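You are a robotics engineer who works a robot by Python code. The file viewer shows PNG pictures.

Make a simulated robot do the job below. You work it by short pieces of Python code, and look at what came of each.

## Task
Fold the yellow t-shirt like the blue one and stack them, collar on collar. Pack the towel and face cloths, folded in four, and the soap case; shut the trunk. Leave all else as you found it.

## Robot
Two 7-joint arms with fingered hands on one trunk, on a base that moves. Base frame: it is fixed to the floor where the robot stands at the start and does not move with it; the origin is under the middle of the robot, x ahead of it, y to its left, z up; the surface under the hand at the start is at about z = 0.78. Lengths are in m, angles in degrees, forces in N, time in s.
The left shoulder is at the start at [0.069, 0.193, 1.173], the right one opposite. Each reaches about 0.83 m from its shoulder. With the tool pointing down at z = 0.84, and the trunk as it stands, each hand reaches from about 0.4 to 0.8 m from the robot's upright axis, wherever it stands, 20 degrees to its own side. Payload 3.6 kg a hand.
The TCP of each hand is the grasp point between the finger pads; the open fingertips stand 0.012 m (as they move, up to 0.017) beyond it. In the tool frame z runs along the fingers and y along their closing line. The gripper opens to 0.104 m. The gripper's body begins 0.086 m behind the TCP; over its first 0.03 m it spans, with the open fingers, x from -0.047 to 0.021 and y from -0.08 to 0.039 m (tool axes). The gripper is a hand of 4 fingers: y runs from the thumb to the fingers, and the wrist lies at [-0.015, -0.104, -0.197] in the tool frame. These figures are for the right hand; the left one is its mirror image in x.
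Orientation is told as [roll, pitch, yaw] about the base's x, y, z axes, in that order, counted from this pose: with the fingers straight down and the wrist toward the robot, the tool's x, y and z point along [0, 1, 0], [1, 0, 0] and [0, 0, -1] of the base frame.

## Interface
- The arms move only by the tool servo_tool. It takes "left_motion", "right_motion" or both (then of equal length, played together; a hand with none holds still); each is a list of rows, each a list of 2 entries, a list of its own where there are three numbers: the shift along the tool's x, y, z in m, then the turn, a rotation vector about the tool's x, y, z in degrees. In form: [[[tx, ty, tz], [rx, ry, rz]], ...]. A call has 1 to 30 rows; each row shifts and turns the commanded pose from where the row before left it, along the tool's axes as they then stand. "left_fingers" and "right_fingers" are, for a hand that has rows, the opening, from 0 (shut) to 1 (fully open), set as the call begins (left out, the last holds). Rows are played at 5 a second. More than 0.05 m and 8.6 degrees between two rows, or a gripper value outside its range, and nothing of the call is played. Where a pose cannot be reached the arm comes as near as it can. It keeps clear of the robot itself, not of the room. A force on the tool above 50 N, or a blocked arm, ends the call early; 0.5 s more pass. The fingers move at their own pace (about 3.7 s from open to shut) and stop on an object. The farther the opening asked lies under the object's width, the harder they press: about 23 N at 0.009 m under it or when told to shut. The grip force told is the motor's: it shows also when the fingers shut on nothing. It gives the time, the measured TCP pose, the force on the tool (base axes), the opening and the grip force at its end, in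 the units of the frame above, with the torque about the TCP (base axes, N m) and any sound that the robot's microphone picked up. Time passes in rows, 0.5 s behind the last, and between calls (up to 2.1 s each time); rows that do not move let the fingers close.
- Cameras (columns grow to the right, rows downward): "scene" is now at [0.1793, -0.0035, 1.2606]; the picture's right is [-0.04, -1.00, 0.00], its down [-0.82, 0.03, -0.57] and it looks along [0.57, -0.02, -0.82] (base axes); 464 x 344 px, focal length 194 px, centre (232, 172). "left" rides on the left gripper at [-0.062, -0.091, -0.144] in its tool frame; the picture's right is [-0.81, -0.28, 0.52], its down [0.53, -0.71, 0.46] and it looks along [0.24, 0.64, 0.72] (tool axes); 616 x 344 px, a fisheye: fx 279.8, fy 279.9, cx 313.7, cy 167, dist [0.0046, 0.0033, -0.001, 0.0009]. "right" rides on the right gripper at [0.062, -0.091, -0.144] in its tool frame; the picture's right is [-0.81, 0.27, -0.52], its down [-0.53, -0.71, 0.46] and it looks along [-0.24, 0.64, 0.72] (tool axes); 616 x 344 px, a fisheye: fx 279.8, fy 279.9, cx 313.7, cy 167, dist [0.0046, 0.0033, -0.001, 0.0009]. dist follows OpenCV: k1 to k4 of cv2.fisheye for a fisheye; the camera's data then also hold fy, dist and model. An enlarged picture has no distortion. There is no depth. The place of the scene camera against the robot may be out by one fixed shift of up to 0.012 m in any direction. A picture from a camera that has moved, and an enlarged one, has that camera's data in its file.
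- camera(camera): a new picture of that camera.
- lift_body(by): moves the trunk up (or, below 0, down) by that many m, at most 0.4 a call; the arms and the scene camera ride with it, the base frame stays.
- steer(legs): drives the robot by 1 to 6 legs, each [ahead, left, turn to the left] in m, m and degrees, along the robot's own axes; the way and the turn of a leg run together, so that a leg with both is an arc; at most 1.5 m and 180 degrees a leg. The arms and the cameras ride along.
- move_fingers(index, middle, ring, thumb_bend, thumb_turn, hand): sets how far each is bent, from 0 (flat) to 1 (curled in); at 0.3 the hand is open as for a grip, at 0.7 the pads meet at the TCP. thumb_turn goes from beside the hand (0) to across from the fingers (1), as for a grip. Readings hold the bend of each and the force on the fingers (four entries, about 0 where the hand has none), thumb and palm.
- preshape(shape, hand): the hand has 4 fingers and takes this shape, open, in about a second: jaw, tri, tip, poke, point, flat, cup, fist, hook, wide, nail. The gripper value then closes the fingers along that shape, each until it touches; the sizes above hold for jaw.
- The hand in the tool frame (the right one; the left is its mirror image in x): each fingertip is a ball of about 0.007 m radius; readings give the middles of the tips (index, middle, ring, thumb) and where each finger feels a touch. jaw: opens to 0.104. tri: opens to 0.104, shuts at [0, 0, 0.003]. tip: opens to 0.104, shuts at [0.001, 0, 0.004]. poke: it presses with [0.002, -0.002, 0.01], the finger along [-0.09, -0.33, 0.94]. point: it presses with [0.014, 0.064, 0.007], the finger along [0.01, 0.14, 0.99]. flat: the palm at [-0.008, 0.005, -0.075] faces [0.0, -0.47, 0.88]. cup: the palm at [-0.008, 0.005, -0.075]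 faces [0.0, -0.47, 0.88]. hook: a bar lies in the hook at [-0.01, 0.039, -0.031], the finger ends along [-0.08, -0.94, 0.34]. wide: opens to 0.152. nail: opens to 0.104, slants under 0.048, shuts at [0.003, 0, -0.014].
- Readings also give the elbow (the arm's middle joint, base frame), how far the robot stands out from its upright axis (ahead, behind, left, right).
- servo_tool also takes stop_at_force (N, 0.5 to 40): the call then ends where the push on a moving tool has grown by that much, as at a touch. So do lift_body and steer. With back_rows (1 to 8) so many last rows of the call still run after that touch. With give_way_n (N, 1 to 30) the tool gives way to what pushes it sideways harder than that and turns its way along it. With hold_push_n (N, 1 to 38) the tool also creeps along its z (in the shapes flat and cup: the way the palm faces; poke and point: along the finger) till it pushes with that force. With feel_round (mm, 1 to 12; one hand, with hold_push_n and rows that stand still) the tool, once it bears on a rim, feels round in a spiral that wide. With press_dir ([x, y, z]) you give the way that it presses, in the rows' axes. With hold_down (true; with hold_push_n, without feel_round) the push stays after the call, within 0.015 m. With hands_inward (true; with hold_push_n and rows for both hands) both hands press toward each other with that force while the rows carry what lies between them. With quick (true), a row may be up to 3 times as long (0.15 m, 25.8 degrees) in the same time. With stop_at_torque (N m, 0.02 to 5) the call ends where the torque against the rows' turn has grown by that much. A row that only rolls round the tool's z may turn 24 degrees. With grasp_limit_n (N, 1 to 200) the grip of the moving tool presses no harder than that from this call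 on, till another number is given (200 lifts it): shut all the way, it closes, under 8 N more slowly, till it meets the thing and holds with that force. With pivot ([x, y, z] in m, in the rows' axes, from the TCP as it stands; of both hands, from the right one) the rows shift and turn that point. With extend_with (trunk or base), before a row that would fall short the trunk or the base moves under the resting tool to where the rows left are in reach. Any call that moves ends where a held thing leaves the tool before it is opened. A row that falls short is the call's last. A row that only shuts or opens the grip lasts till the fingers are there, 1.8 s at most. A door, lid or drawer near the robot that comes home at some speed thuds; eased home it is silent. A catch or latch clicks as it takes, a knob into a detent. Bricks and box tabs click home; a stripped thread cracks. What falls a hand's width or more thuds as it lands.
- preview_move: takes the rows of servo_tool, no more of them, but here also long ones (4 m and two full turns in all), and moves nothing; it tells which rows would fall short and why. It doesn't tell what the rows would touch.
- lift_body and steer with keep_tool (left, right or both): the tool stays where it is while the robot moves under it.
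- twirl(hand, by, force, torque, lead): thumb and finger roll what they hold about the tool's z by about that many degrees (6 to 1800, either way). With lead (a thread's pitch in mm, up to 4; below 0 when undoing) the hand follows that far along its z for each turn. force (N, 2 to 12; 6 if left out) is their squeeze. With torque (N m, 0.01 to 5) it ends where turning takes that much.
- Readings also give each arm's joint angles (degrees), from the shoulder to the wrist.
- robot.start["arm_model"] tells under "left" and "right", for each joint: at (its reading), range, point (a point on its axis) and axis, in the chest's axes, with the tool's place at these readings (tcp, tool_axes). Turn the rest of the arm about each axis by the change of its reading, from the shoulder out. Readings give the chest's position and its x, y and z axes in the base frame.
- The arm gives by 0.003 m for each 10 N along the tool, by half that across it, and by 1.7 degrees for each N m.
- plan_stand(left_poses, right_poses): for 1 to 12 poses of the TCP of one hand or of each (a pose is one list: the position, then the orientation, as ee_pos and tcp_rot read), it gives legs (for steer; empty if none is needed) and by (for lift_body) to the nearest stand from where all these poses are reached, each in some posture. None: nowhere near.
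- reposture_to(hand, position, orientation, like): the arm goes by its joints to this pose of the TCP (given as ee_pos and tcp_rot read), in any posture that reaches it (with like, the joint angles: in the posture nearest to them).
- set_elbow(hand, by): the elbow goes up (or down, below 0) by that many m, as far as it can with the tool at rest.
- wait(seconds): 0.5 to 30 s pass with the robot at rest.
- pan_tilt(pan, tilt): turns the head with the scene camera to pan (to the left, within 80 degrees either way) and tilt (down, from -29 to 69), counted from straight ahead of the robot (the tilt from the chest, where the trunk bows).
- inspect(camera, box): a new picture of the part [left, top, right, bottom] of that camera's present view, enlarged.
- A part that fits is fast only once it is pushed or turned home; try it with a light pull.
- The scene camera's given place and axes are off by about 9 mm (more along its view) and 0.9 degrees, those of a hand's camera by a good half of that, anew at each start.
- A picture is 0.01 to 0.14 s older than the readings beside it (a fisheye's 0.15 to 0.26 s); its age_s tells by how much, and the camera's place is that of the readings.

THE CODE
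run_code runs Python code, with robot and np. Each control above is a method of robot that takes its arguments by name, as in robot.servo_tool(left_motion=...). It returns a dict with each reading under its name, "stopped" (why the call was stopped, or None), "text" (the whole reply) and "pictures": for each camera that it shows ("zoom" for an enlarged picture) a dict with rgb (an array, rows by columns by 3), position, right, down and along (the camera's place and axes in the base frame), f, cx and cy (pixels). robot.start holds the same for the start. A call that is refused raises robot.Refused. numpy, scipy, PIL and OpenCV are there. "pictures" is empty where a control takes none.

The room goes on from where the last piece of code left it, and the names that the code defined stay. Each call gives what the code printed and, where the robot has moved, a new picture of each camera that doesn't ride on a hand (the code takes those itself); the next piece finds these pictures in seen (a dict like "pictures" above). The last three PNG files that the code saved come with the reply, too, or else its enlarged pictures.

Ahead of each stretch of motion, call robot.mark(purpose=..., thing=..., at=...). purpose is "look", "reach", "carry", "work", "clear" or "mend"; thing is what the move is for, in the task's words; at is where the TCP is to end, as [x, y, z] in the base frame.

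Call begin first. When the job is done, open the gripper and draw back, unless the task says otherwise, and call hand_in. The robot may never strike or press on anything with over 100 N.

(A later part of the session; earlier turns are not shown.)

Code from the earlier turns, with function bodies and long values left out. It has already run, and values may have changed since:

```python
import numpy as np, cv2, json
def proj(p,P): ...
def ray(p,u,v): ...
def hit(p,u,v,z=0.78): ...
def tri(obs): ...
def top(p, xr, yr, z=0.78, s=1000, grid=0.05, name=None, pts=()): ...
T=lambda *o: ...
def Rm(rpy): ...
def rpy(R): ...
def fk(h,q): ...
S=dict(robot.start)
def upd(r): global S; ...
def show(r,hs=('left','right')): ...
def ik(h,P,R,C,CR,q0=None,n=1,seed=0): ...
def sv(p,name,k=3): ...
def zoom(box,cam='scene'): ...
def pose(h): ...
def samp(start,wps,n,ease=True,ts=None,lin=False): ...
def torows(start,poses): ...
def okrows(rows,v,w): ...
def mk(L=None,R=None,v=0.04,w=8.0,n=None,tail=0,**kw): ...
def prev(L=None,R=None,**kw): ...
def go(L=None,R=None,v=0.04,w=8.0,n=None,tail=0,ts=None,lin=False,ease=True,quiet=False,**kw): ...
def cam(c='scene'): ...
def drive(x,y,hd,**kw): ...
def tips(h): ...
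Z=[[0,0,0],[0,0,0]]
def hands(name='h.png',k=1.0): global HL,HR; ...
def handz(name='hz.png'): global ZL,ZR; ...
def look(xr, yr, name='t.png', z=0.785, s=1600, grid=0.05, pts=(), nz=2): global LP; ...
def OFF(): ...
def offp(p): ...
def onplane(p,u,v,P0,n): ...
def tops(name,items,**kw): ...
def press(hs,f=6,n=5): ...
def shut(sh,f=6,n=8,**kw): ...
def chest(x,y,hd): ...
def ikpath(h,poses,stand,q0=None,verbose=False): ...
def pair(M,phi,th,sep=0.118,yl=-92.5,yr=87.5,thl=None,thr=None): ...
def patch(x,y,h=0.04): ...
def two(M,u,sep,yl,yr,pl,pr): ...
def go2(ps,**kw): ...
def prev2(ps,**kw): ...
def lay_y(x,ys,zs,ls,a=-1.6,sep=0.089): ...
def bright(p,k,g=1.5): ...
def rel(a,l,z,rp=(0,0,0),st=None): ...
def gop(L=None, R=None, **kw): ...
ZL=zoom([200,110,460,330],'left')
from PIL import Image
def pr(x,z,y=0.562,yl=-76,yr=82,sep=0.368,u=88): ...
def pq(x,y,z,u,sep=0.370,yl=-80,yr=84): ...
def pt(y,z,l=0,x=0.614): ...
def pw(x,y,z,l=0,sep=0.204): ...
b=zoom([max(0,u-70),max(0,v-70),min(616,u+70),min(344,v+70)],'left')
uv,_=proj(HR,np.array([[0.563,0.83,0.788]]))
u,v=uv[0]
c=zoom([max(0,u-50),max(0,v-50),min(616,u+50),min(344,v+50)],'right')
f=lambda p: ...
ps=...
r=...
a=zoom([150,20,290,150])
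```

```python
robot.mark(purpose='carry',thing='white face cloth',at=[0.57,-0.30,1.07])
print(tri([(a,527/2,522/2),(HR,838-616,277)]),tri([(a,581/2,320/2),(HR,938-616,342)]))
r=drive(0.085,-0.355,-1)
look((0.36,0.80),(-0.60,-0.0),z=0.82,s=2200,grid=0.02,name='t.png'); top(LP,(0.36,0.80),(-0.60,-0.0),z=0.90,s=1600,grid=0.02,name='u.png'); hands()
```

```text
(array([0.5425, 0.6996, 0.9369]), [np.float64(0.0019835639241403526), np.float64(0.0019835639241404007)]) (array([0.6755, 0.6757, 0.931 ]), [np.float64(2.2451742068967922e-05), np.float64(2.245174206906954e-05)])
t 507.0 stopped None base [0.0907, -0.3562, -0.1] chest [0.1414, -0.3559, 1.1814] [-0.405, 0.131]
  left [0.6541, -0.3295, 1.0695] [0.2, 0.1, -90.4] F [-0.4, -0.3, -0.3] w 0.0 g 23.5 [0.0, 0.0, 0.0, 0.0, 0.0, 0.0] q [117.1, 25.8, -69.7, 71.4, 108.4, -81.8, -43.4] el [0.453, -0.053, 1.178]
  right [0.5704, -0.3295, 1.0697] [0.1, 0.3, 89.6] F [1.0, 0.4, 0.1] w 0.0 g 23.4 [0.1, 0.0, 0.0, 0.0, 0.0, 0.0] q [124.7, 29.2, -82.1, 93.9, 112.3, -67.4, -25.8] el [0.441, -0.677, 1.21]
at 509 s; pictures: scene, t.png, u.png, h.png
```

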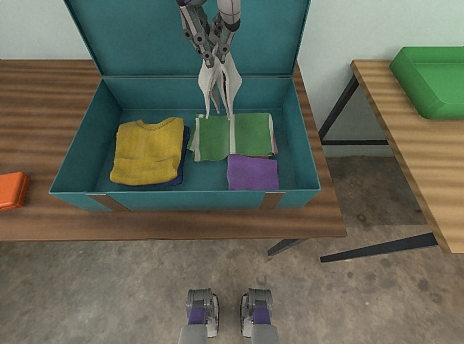

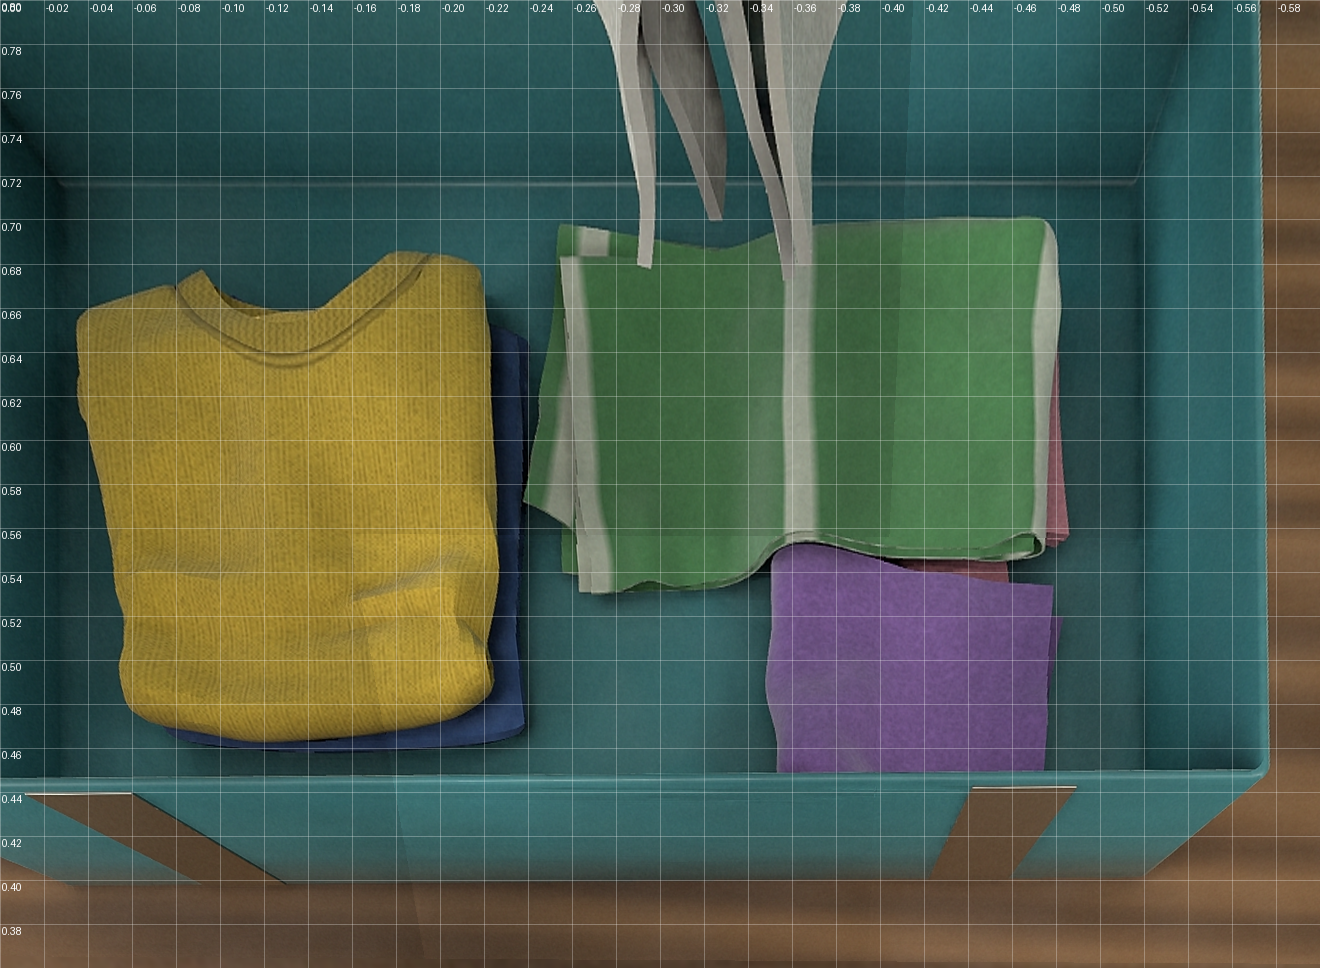

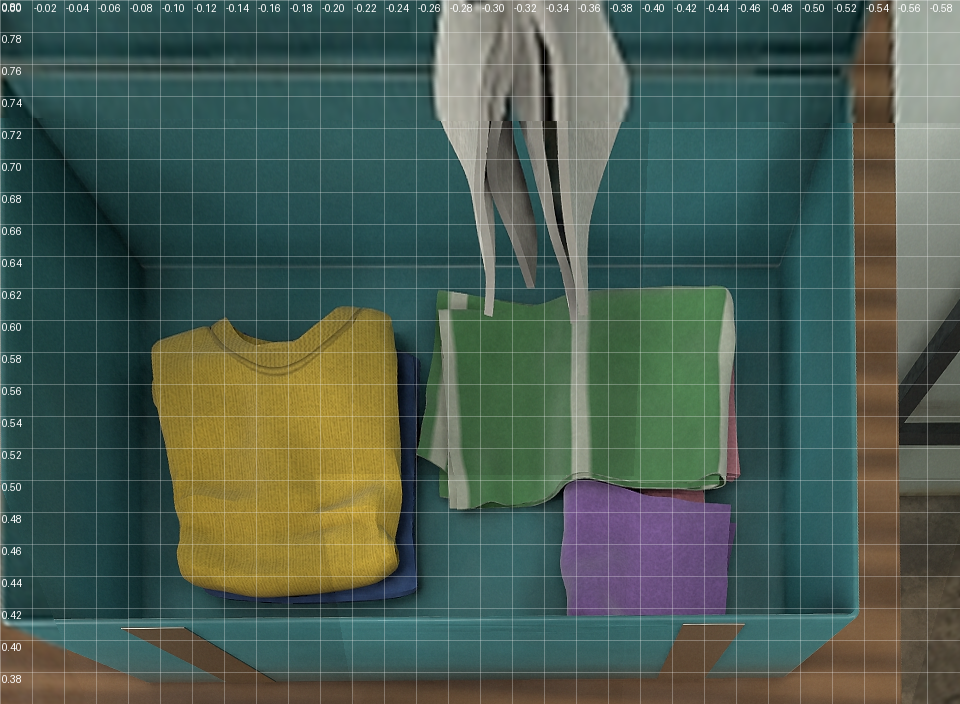

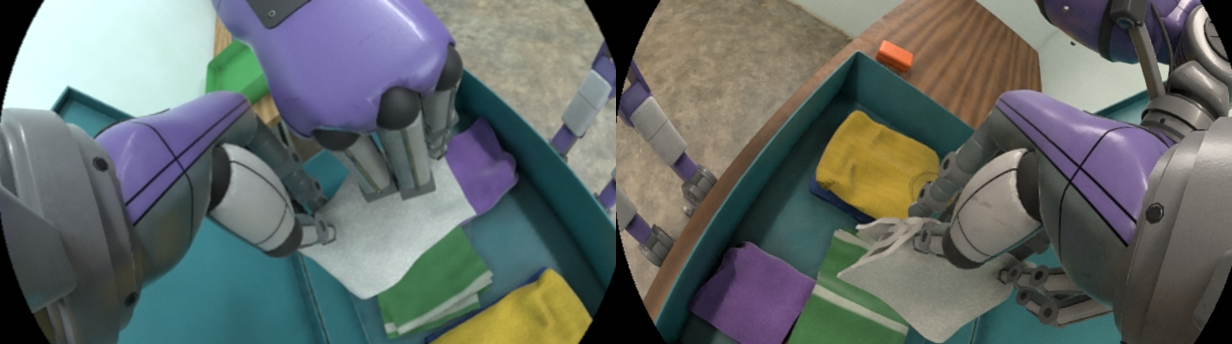

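```python
robot.mark(purpose='carry',thing='white face cloth',at=[0.574,-0.462,0.85])
def pt(y,z,l=0,x=0.616): return two([x,y,z],0,0.084,-90,90,-l,l)
ps=[pt(-0.307,1.01,-12),pt(-0.305,0.957,-20),pt(-0.345,0.94,-20),pt(-0.39,0.915,-18),pt(-0.435,0.879,-15),pt(-0.458,0.856,-12)]
r=gop([p[0] for p in ps],[p[1] for p in ps],v=0.022)
look((0.44,0.78),(-0.58,-0.18),z=0.83,s=2600,grid=0.02,name='t.png'); hands()
```

```text
21 rows: every row is in reach
left fingertips at the last pose, as now bent (base frame): [[0.651, -0.462, 0.85], [0.668, -0.463, 0.852], [0.685, -0.458, 0.856], [0.654, -0.444, 0.856]]
right fingertips at the last pose, as now bent (base frame): [[0.567, -0.454, 0.853], [0.588, -0.452, 0.852], [0.601, -0.456, 0.856], [0.577, -0.469, 0.851]]
t 513.7 stopped None base [0.0907, -0.3561, -0.1] chest [0.1413, -0.3551, 1.1815] [-0.405, 0.131]
  left [0.6574, -0.4574, 0.8564] [-0.2, 11.9, -89.8] F [0.3, 0.6, -0.2] w 0.0 g 23.1 [0.1, 0.1, 0.1, 0.1, 0.1, 0.0] q [103.0, -1.2, -81.2, 47.7, 90.6, -68.3, -45.2] el [0.462, -0.199, 1.097]
  right [0.5739, -0.4573, 0.8561] [0.0, -12.0, 90.2] F [0.0, 0.7, 0.4] w 0.0 g 22.8 [0.0, 0.0, 0.0, 0.1, 0.0, 0.0] q [91.0, 49.8, -78.2, 92.3, 116.9, -53.9, -66.4] el [0.359, -0.769, 1.077]
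  >> left joints allow a turn about the tool's z of: [10.0, -80.0]
  >> right joints allow a turn about the tool's z of: [30.0, -80.0]
at 514 s; pictures: scene, t.png, h.png
```

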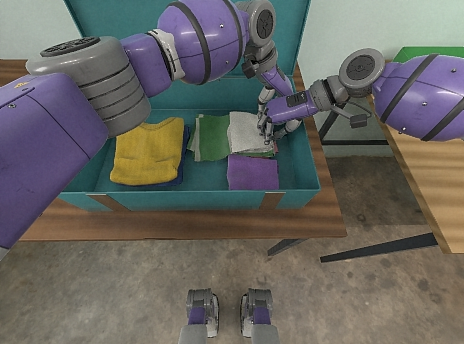

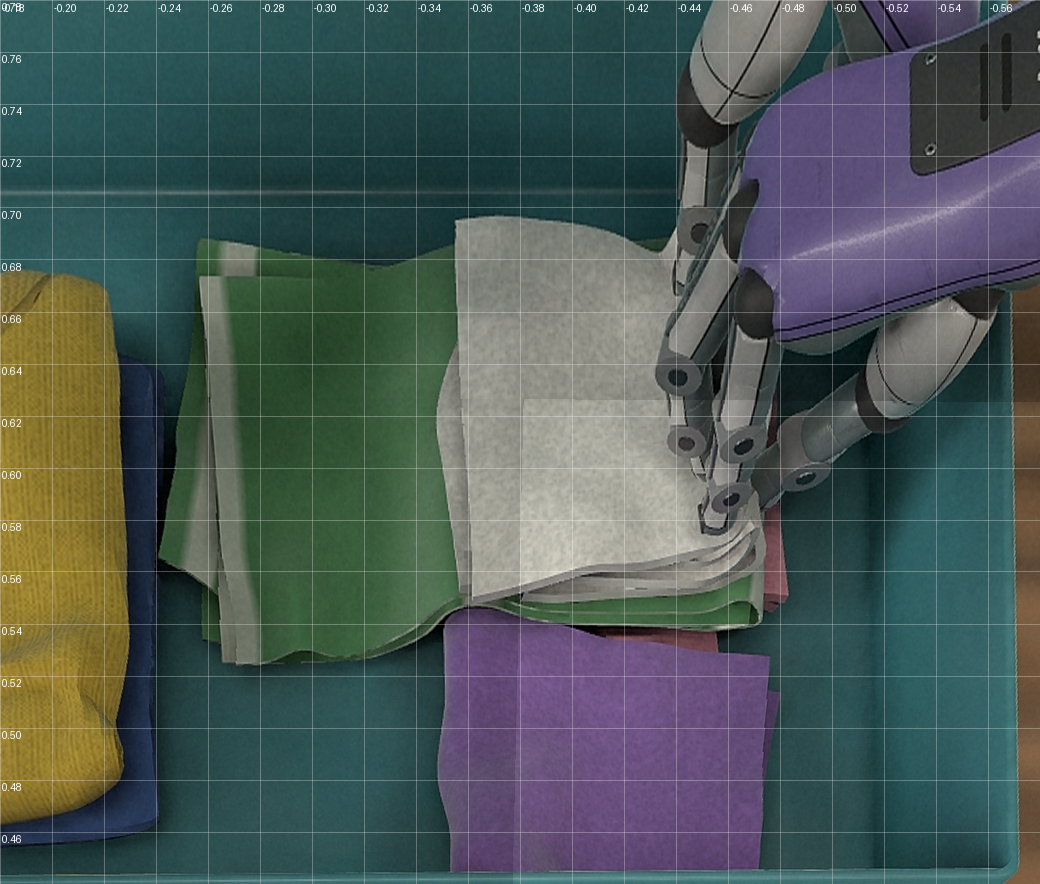

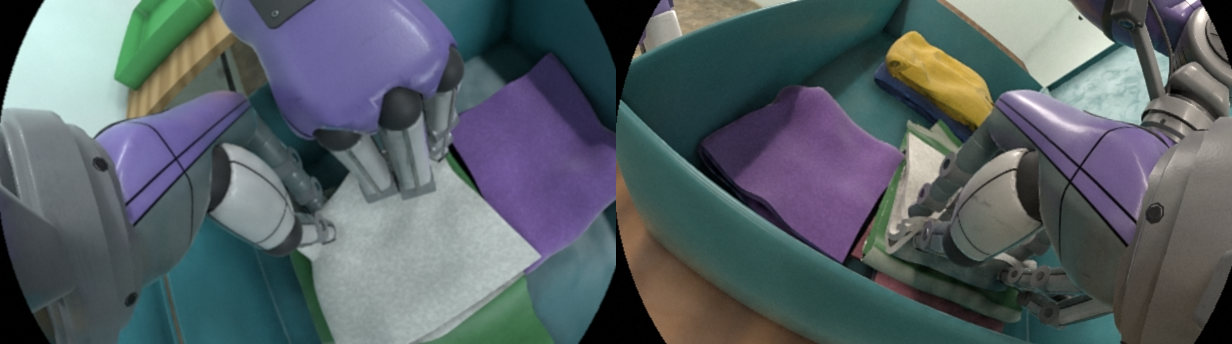

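```python
a=zoom([220,130,280,170]); sv(a,'a.png',2); b=zoom([240,110,340,260],'right'); sv(b,'b.png',1)
```

```text
at 514 s; pictures: a.png, b.png
```

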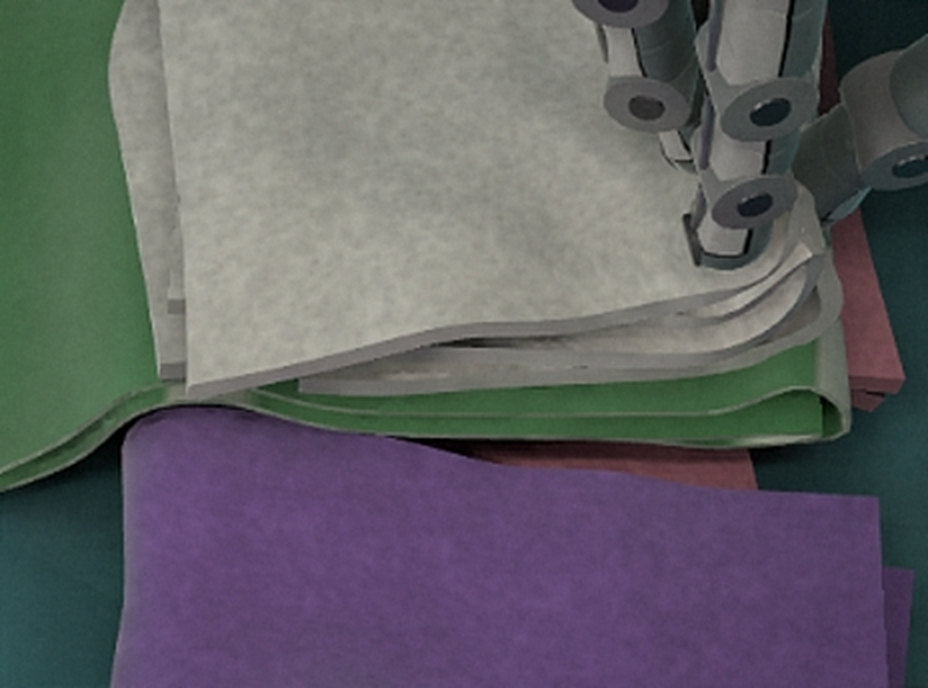

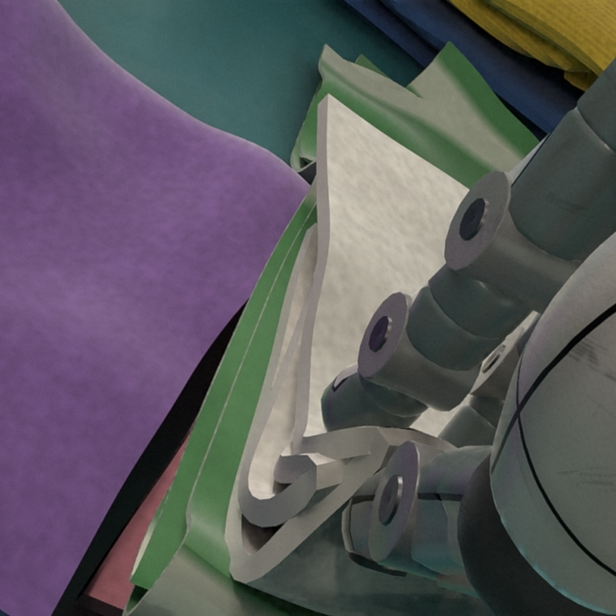

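```python
r=go2([pt(-0.464,0.853,-12)],v=0.01,quiet=True)
robot.mark(purpose='clear',thing='white face cloth',at=[0.56,-0.50,0.99])
r=go2([pt(-0.466,0.860,-11)],n=5,left_fingers=0.36,right_fingers=0.36,quiet=True)
L=[[0.658,-0.468,0.895,0,8,-90],[0.635,-0.40,0.965,0,2,-86],[0.54,-0.16,0.985,0,0,-75]]
R=[[0.574,-0.468,0.895,0,-8,90],[0.565,-0.48,0.965,0,-2,82],[0.54,-0.56,1.0,0,0,50]]
r=gop(L,R)
look((0.40,0.80),(-0.58,-0.0),z=0.83,s=2400,grid=0.02,name='t.png'); hands()
```

```text
13 rows: every row is in reach
left fingertips at the last pose, as now bent (base frame): [[0.541, -0.188, 0.982], [0.558, -0.183, 0.982], [0.574, -0.179, 0.986], [0.533, -0.135, 0.983]]
right fingertips at the last pose, as now bent (base frame): [[0.552, -0.536, 0.996], [0.565, -0.547, 0.996], [0.577, -0.557, 1.0], [0.523, -0.58, 0.998]]
t 518.8 stopped None base [0.0907, -0.3561, -0.1] chest [0.1413, -0.3552, 1.1816] [-0.405, 0.131]
  left [0.5398, -0.1603, 0.9861] [0.0, 0.1, -75.0] F [0.7, 0.8, -0.3] w 0.0381 g 0.0 [0.0, 0.0, 0.1, 0.0, 0.1, 0.1] q [100.1, 68.2, -66.5, 112.4, 106.8, -67.8, -34.6] el [0.299, 0.116, 1.141]
  right [0.5395, -0.5594, 1.0007] [-0.2, -0.1, 49.8] F [0.1, 0.2, 0.2] w 0.0392 g 0.0 [0.1, 0.1, 0.0, 0.0, 0.0, 0.0] q [112.2, 74.2, -78.6, 122.3, 93.2, -58.9, -2.4] el [0.269, -0.841, 1.167]
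  >> left joints allow a turn about the tool's z of: [160.0, -190.0]
  >> right joints allow a turn about the tool's z of: [170.0, -180.0]
at 519 s; pictures: scene, t.png, h.png
```

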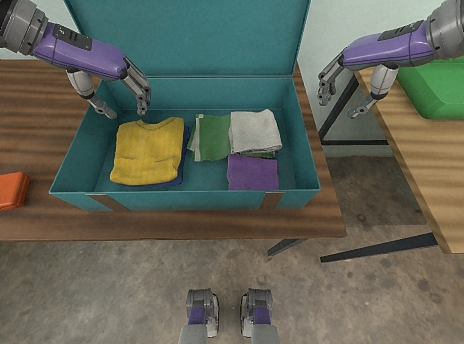

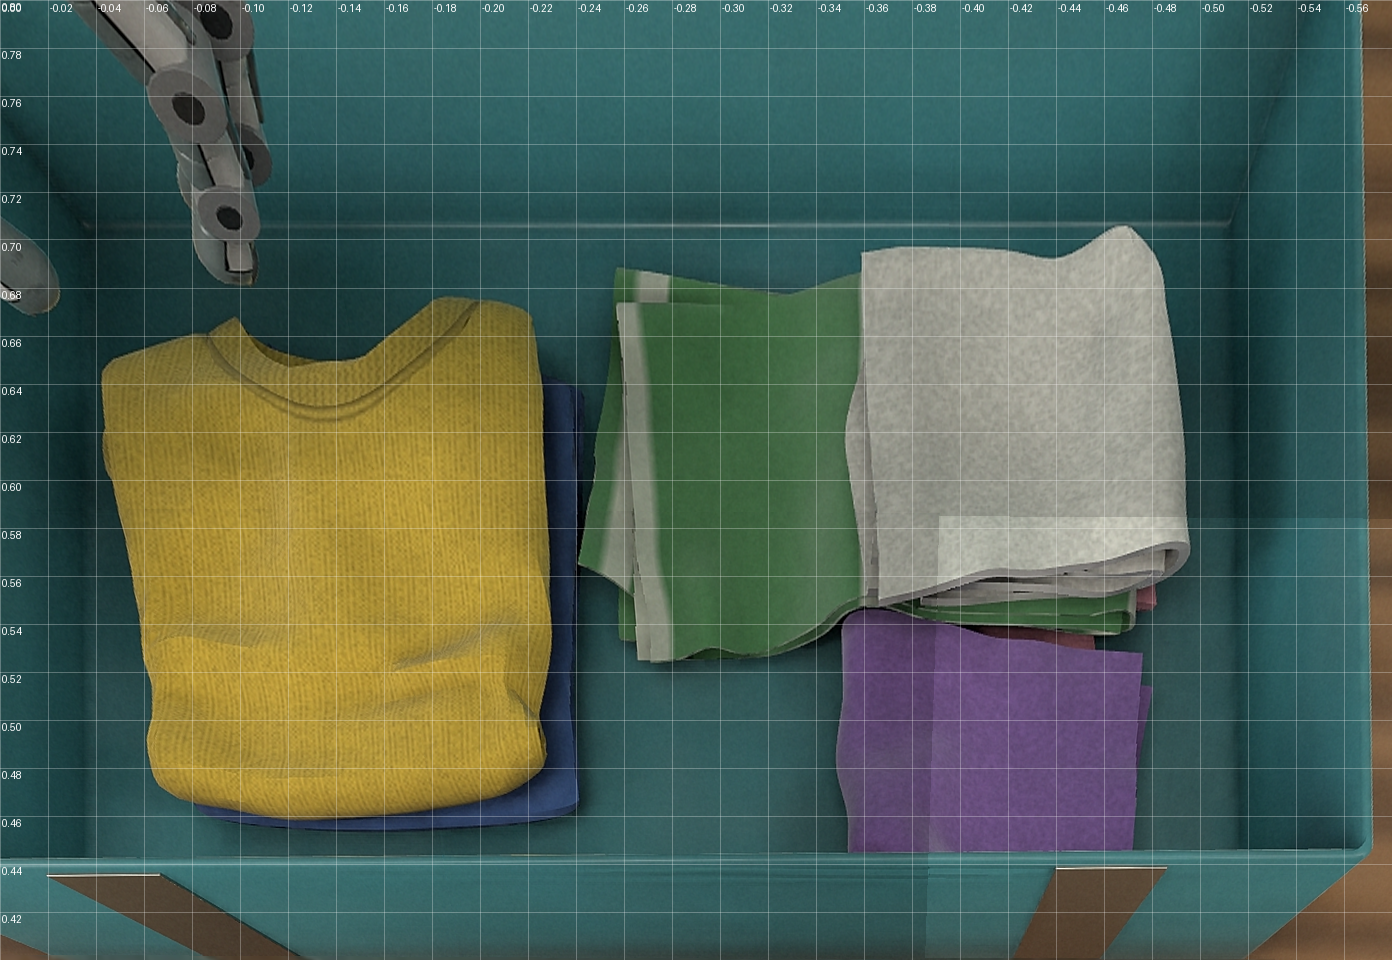

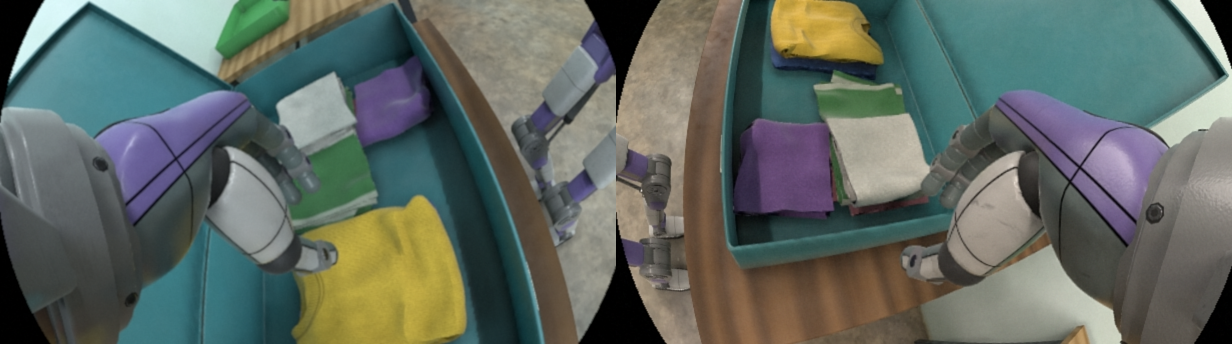

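```python
Hg=np.array([0.745,0.905]); rad=0.365
def arc(th,pitch,y=-0.27,yaw=0): 
    t=np.radians(th); return [Hg[0]-rad*np.cos(t),y,Hg[1]+rad*np.sin(t),0,pitch,yaw]
for bx in (0.03,0.0,-0.04,-0.08):
    st=(bx,-0.09,0)
    print(st,'soap',ikpath('left',[[0.46,0.21,0.95,0,0,-80],[0.46,0.21,0.80,0,0,-80],[0.47,-0.05,0.97,0,0,-85],[0.472,-0.297,0.97,0,0,-90],[0.472,-0.297,0.805,0,0,-90]],st))
    for p0,p1 in ((-45,-45),(-60,-40),(-60,-25),(-70,-45),(-45,-30)):
        ths=[100,90,75,60,45,30,15,0]
        print('   ',p0,p1,ikpath('right',[arc(t,p1+(p0-p1)*t/100) for t in ths],st))
```

```text
(0.03, -0.09, 0) soap +++++
    -45 -45 ++++----
    -60 -40 ++++----
    -60 -25 ++++----
    -70 -45 ++++----
    -45 -30 ++++----
(0.0, -0.09, 0) soap +++++
    -45 -45 ++++----
    -60 -40 ++++----
    -60 -25 ++++----
    -70 -45 ++++----
    -45 -30 ++++----
(-0.04, -0.09, 0) soap +++++
    -45 -45 +++++--+
    -60 -40 +++++---
    -60 -25 +++++---
    -70 -45 ++++---+
    -45 -30 +++++---
(-0.08, -0.09, 0) soap ++++-
    -45 -45 -++++--+
    -60 -40 -++++--+
    -60 -25 -+++++-+
    -70 -45 +++++--+
    -45 -30 -+++++-+
at 519 s; pictures: none, as the robot has not moved
```

```python
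robot.mark(purpose='reach',thing='soap case',at=[0.46,0.21,0.80])
r=drive(-0.02,-0.085,0)
look((0.34,0.62),(0.06,0.36),z=0.816,s=3000,grid=0.02,name='t.png'); LPs=LP
look((0.36,0.66),(-0.45,-0.15),z=0.79,s=3000,grid=0.02,name='u.png')
hands()
```

```text
t 522.0 stopped None base [-0.0206, -0.0853, 0.2] chest [0.0331, -0.0862, 1.1816] [-0.405, 0.131]
  left [0.4308, 0.1104, 0.9859] [-0.1, 0.2, -74.7] F [0.6, 0.6, -0.3] w 0.0381 g 0.1 [0.0, 0.0, 0.1, 0.1, 0.0, 0.0] q [100.1, 68.1, -66.5, 112.3, 106.8, -67.9, -34.5] el [0.189, 0.386, 1.141]
  right [0.4327, -0.288, 1.0004] [-0.2, 0.0, 50.1] F [0.2, 0.2, 0.1] w 0.0392 g 0.1 [0.0, 0.1, 0.0, 0.1, 0.0, 0.1] q [112.2, 74.1, -78.6, 122.2, 93.2, -58.9, -2.4] el [0.164, -0.571, 1.167]
at 522 s; pictures: scene, t.png, u.png, h.png
```

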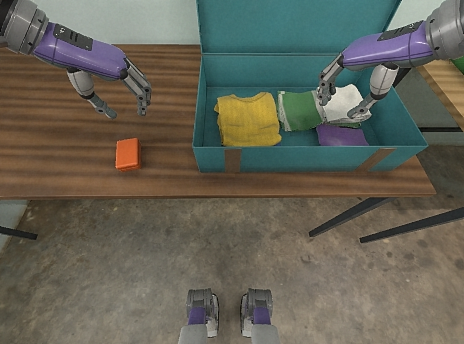

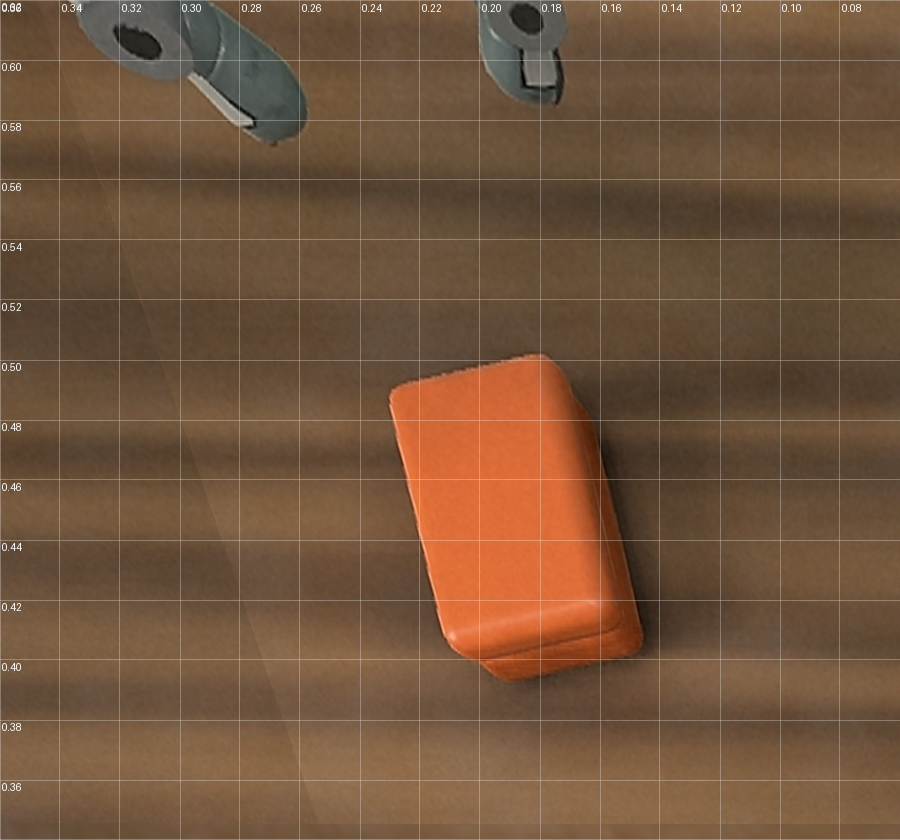

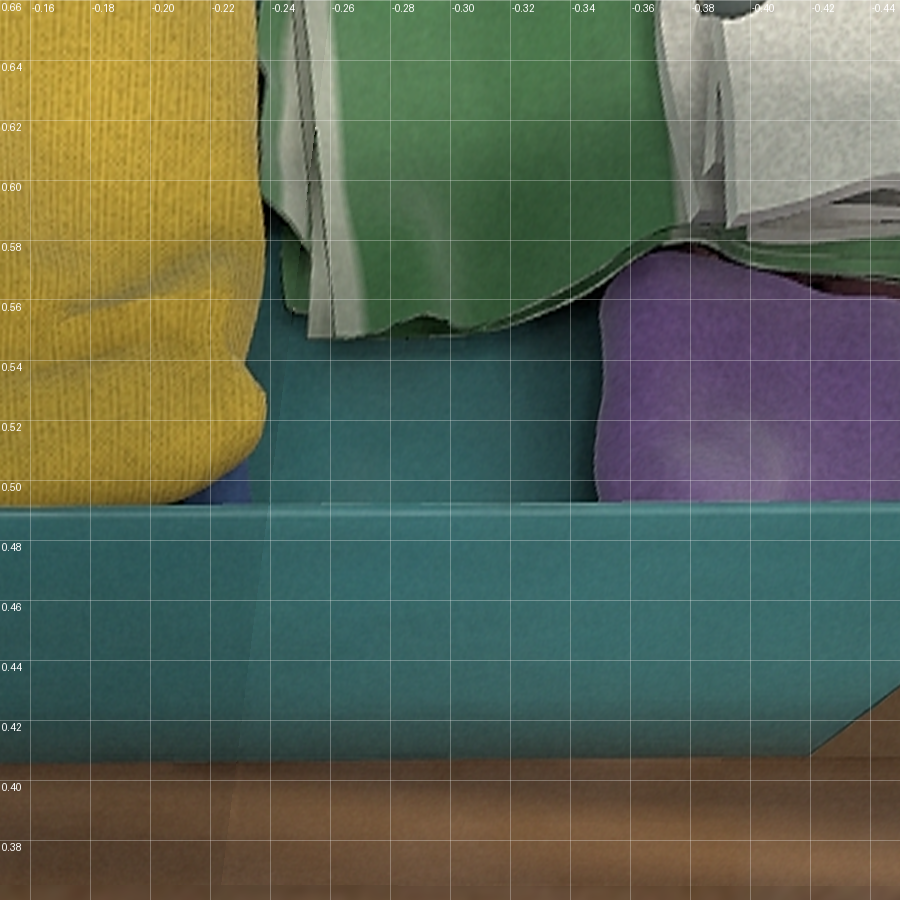

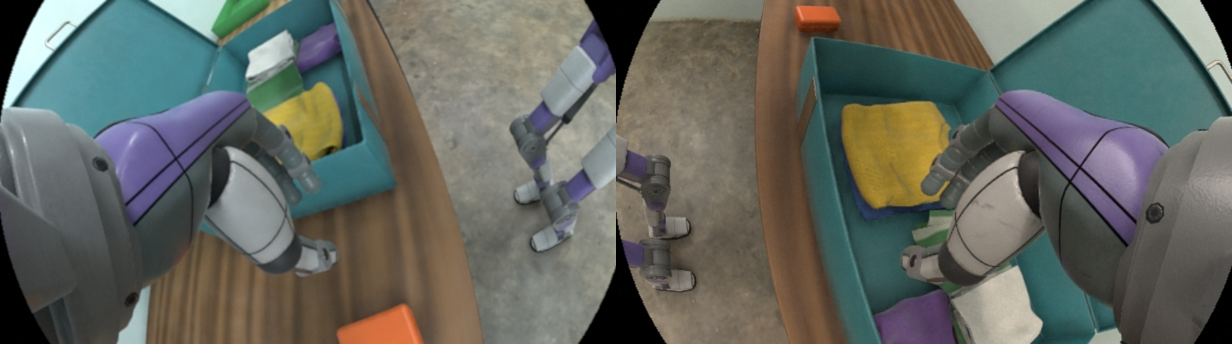

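```python
a=zoom([20,0,110,80],'left'); b=zoom([556,30,616,120],'right')
Image.fromarray(np.hstack([a['rgb'],b['rgb']])).save('ab.png')
c=zoom([0,0,250,150],'left'); d=zoom([360,0,616,180],'right')
Image.fromarray(np.hstack([c['rgb'],d['rgb']])).save('cd.png')
```

```text
at 522 s; pictures: ab.png, cd.png
```

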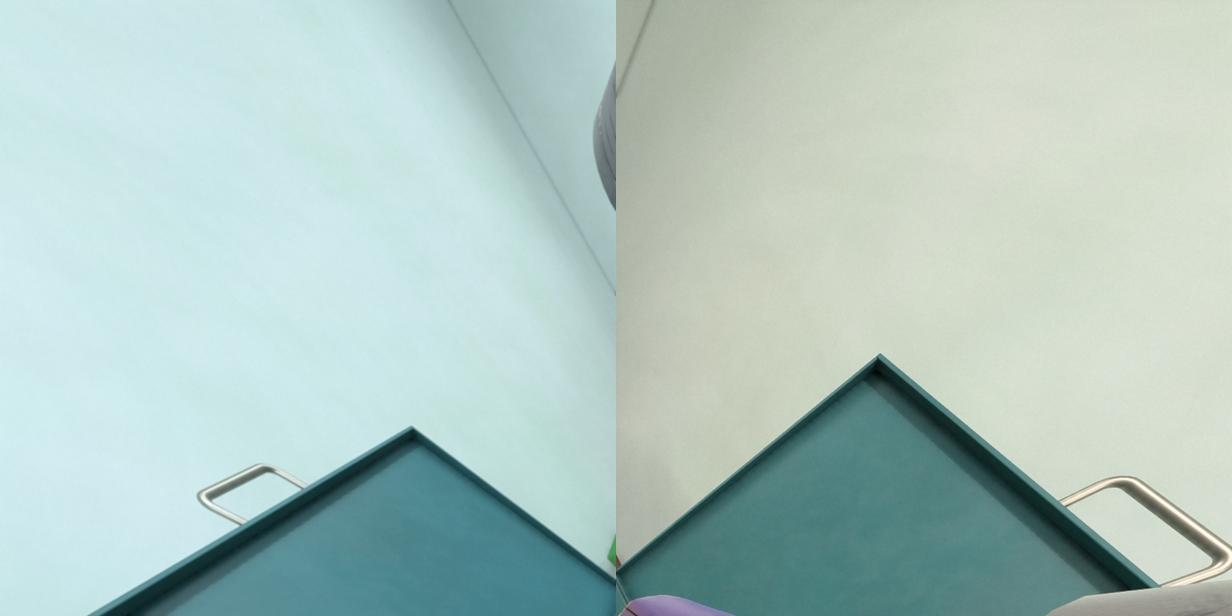

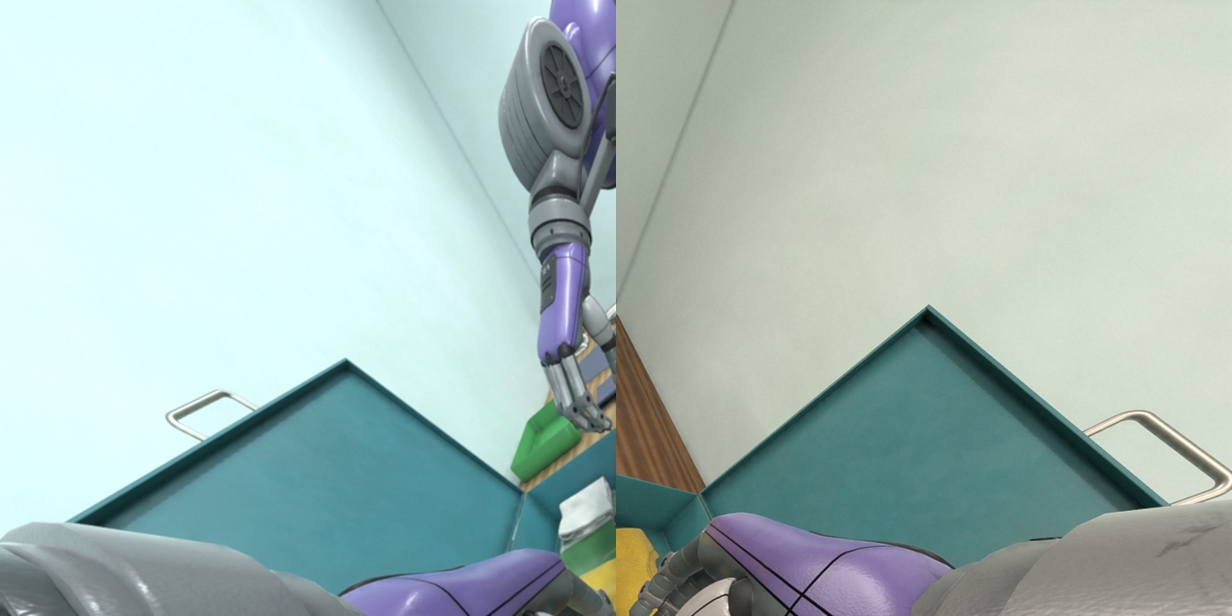

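```python
h1=tri([(a,202,497),(b,507,482)]); h2=tri([(a,262,469),(b,612,563)]); print(h1,h2)
p=cam(); offp(p) if False else None
e=zoom([180,30,240,75]); f_=zoom([350,30,420,82])
sv(e,'e.png',1); sv(f_,'f.png',1)
def plane_hit(p,u,v,ax,val):
    A=hit(p,u,v,0.0); o=np.asarray(p['position']); d_=A-o
    return o+d_*(val-o[ax])/d_[ax]
print('lid corners', plane_hit(a,412,428,1,-0.535), plane_hit(b,263,355,1,0.0))
print('legs', plane_hit(a,243,523,1,h1[0][1]), plane_hit(a,305,487,1,h2[0][1]), plane_hit(b,447,504,1,h1[0][1]), plane_hit(b,547,586,1,h2[0][1]))
print('hinge', hit(c,523,492,0.90), hit(d,82,494,0.90))
```

```text
(array([ 0.8443, -0.2288,  1.2694]), [np.float64(0.002662636954373161), np.float64(0.002662636954372718)]) (array([ 0.8524, -0.3106,  1.2701]), [np.float64(0.002782204456216049), np.float64(0.0027822044562162357)])
lid corners [ 0.8343 -0.535   1.2325] [0.8281 0.     1.2438]
legs [ 0.847  -0.2288  1.242 ] [ 0.8382 -0.3106  1.2389] [ 0.8102 -0.2288  1.2408] [ 0.834  -0.3106  1.2454]
hinge [ 0.7631 -0.5292  0.9   ] [0.761 0.006 0.9  ]
at 522 s; pictures: e.png, f.png
```

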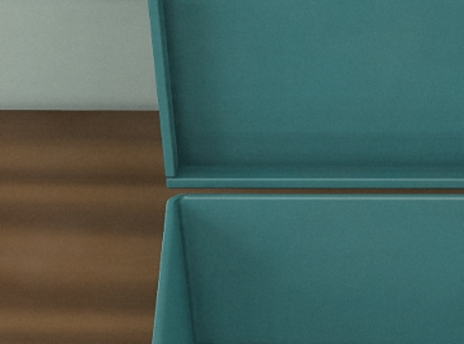

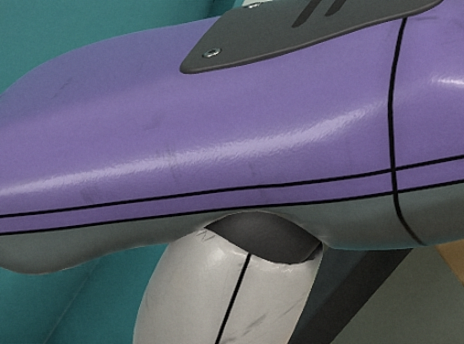

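```python
robot.mark(purpose='reach',thing='soap case',at=[0.450,0.190,0.801])
r=gop([[0.444,0.17,0.92,0,0,-77],[0.450,0.190,0.86,0,0,-77.5]],None,v=0.025,left_fingers=0.86)
hands(); handz(); top([HL,ZL],(0.36,0.56),(0.10,0.28),z=0.816,s=4000,grid=0.01,name='t.png'); print(tips('left'))
```

```text
8 rows: every row is in reach
left fingertips at the last pose, as now bent (base frame): [[0.45, 0.163, 0.856], [0.467, 0.167, 0.856], [0.482, 0.17, 0.86], [0.444, 0.216, 0.857]]
t 524.1 stopped None base [-0.0207, -0.0851, 0.2] chest [0.0329, -0.0864, 1.1816] [-0.405, 0.131]
  left [0.4501, 0.1905, 0.8603] [-0.3, -0.1, -77.3] F [0.3, 0.3, -0.1] w 0.0906 g 0.1 [0.0, 0.1, 0.0, 0.0, 0.0, 0.1] q [84.4, 68.8, -67.9, 94.5, 111.0, -61.7, -63.8] el [0.172, 0.387, 1.105]
  >> left joints allow a turn about the tool's z of: [130.0, -190.0]
[[0.456  0.1387 0.8552]
 [0.4721 0.1432 0.8564]
 [0.4891 0.1455 0.86  ]
 [0.4386 0.2422 0.8571]]
at 524 s; pictures: scene, h.png, hz.png, t.png
```

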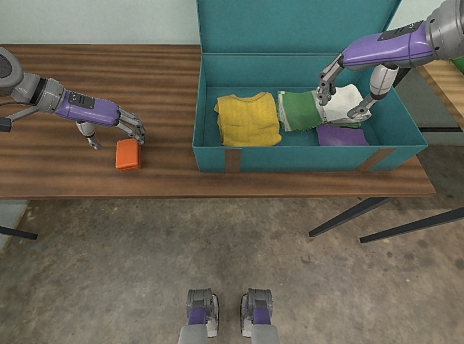

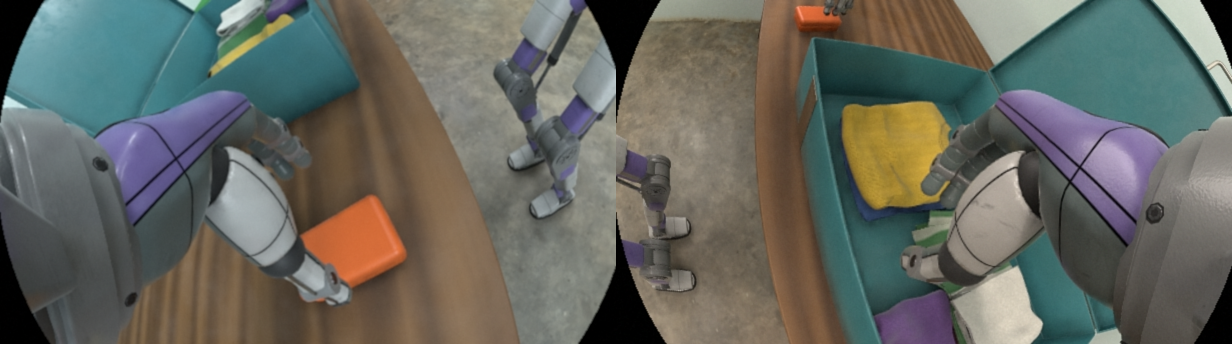

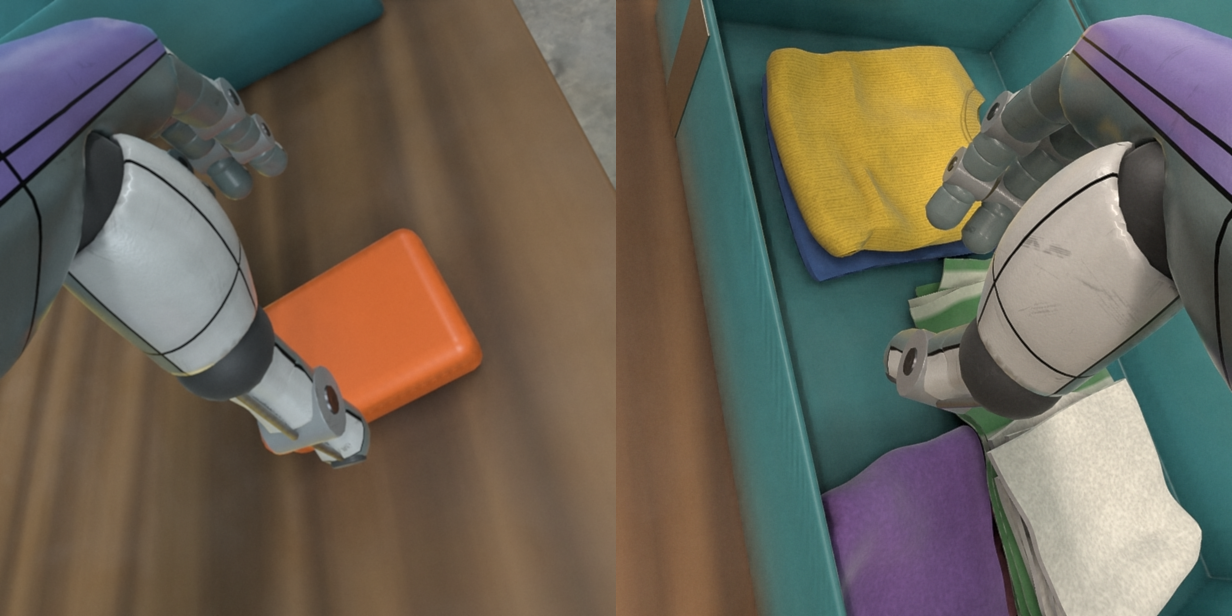

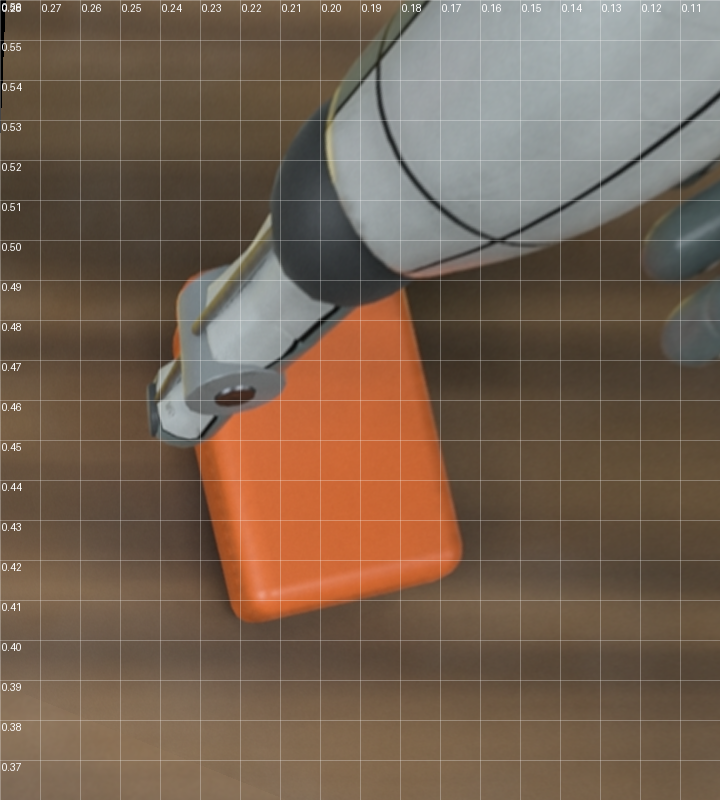

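```python
r=gop([[0.452,0.198,0.83,0,0,-77.5],[0.452,0.198,0.801,0,0,-77.5]],None,v=0.02,quiet=True)
r=upd(robot.servo_tool(left_motion=[Z]*7,left_fingers=0.42,grasp_limit_n=16)); show(r,['left']); print(S['left_fingertips'])
handz()
```

```text
4 rows: every row is in reach
left fingertips at the last pose, as now bent (base frame): [[0.458, 0.145, 0.797], [0.474, 0.149, 0.797], [0.491, 0.153, 0.801], [0.441, 0.249, 0.798]]
t 527.7 stopped None base [-0.0207, -0.0851, 0.2] chest [0.0327, -0.0863, 1.1824] [-0.405, 0.131]
  left [0.4519, 0.1975, 0.8006] [0.3, 0.2, -77.8] F [0.3, 0.3, -0.1] w 0.0522 g 15.6 [8.6, 5.6, 1.7, 0.1, 15.7, 0.0] q [80.0, 65.5, -71.1, 87.9, 111.5, -56.6, -71.7] el [0.179, 0.379, 1.086]
  >> left joints allow a turn about the tool's z of: [130.0, -40.0]
[[-0.0058, 0.0333, 0.0032], [0.011, 0.0324, 0.0039], [0.0283, 0.0326, 0.0], [0.0002, -0.0359, 0.0026]]
at 528 s; pictures: scene, hz.png
```

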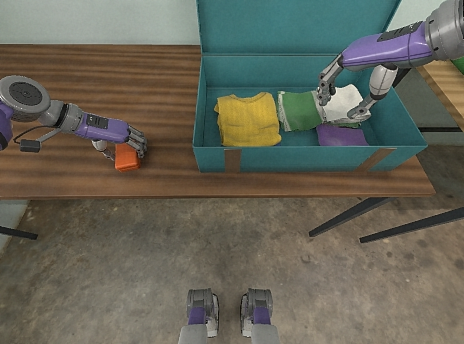

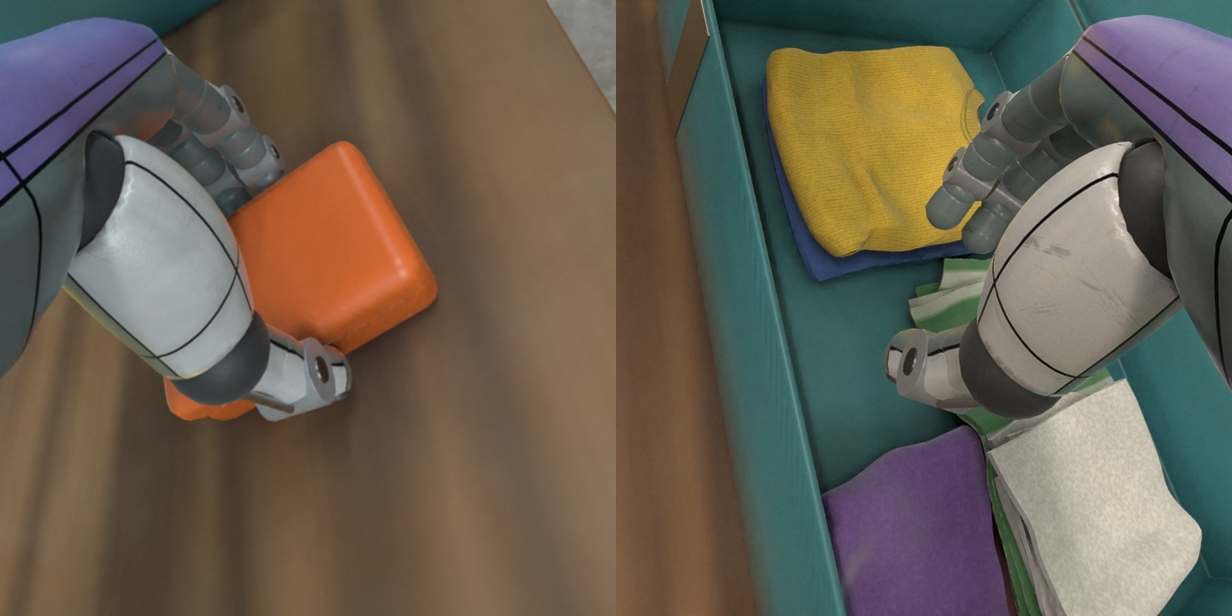

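```python
Hg=np.array([0.757,0.905]); rad=0.376
def arc(th,pitch,y=-0.26,deep=0.0):
    t=np.radians(th); p=np.radians(-pitch)
    return [Hg[0]-rad*np.cos(t)+deep*np.sin(p),y,Hg[1]+rad*np.sin(t)-deep*np.cos(p),0,pitch,0]
pitches=[0,-10,-20,-30,-40,-50,-60,-70,-80]
for st in [(-0.02,-0.085,0.2),(-0.14,-0.085,0.2),(-0.22,-0.085,0.2)]:
    print(st,pitches)
    for th in (104,90,75,60,45,30,15,0):
        s=''
        for pch in pitches:
            s+=ikpath('right',[arc(th,pch,deep=0.012)],st)
        print('  ',th,s)
for j in robot.start['arm_model']['right']['joints'] if isinstance(robot.start['arm_model']['right'],dict) and 'joints' in robot.start['arm_model']['right'] else []: print(j['range'])
```

```text
(-0.02, -0.085, 0.2) [0, -10, -20, -30, -40, -50, -60, -70, -80]
   104 ------+++
   90 --+++++++
   75 +++++++++
   60 +++++++++
   45 +++++---+
   30 ++-------
   15 -------++
   0 +----++++
(-0.14, -0.085, 0.2) [0, -10, -20, -30, -40, -50, -60, -70, -80]
   104 ---------
   90 ---------
   75 ---++++++
   60 +++++++++
   45 +++++++++
   30 +++++++++
   15 +++++++++
   0 +++++++++
(-0.22, -0.085, 0.2) [0, -10, -20, -30, -40, -50, -60, -70, -80]
   104 ---------
   90 ---------
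   75 ---------
   60 --+++++++
   45 +++++++++
   30 +++++++++
   15 +++++++++
   0 +++++++++
at 528 s; pictures: none, as the robot has not moved
```

```python
robot.mark(purpose='carry',thing='soap case',at=[0.476,-0.29,0.806])
L=[[0.452,0.196,0.86,0,0,-78],[0.458,0.12,0.955,0,0,-80],[0.47,-0.08,0.965,0,0,-85],[0.476,-0.26,0.935,0,0,-89],[0.476,-0.29,0.865,0,0,-90]]
R=[[0.44,-0.32,1.01,0,-3,47],[0.47,-0.42,1.04,0,-14,38],[0.52,-0.53,1.09,0,-30,25],[0.56,-0.58,1.13,0,-42,16],[0.57,-0.59,1.14,0,-45,14]]
r=gop(L,R,v=0.04)
hands(); handz()
top([HL,ZL],(0.38,0.60),(-0.40,-0.18),z=0.79,s=3500,grid=0.01,name='t.png')
```

```text
22 rows: every row is in reach
left fingertips at the last pose, as now bent (base frame): [[0.472, -0.323, 0.862], [0.489, -0.322, 0.862], [0.506, -0.322, 0.866], [0.478, -0.254, 0.863]]
right fingertips at the last pose, as now bent (base frame): [[0.589, -0.579, 1.155], [0.593, -0.596, 1.155], [0.595, -0.612, 1.158], [0.554, -0.594, 1.119]]
t 532.6 stopped None base [-0.0207, -0.0852, 0.2] chest [0.033, -0.0864, 1.1818] [-0.405, 0.131]
  left [0.4775, -0.2902, 0.8656] [-0.1, -0.1, -89.5] F [0.6, 0.4, -1.2] w 0.0518 g 16.4 [8.6, 5.6, 1.7, 0.0, 15.7, 0.0] q [100.2, -2.2, -83.9, 63.9, 88.9, -54.8, -29.9] el [0.348, 0.065, 1.081]
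  right [0.5701, -0.59, 1.1401] [0.0, -45.0, 14.0] F [-0.4, 0.0, 0.2] w 0.0392 g 0.0 [0.0, 0.1, 0.0, 0.0, 0.0, 0.0] q [106.6, 88.7, -72.3, 81.4, 145.1, -25.7, -56.6] el [0.086, -0.59, 1.174]
  >> left joints allow a turn about the tool's z of: [30.0, -110.0]
  >> right joints allow a turn about the tool's z of: [0.0, -60.0]
at 533 s; pictures: scene, h.png, hz.png, t.png
```

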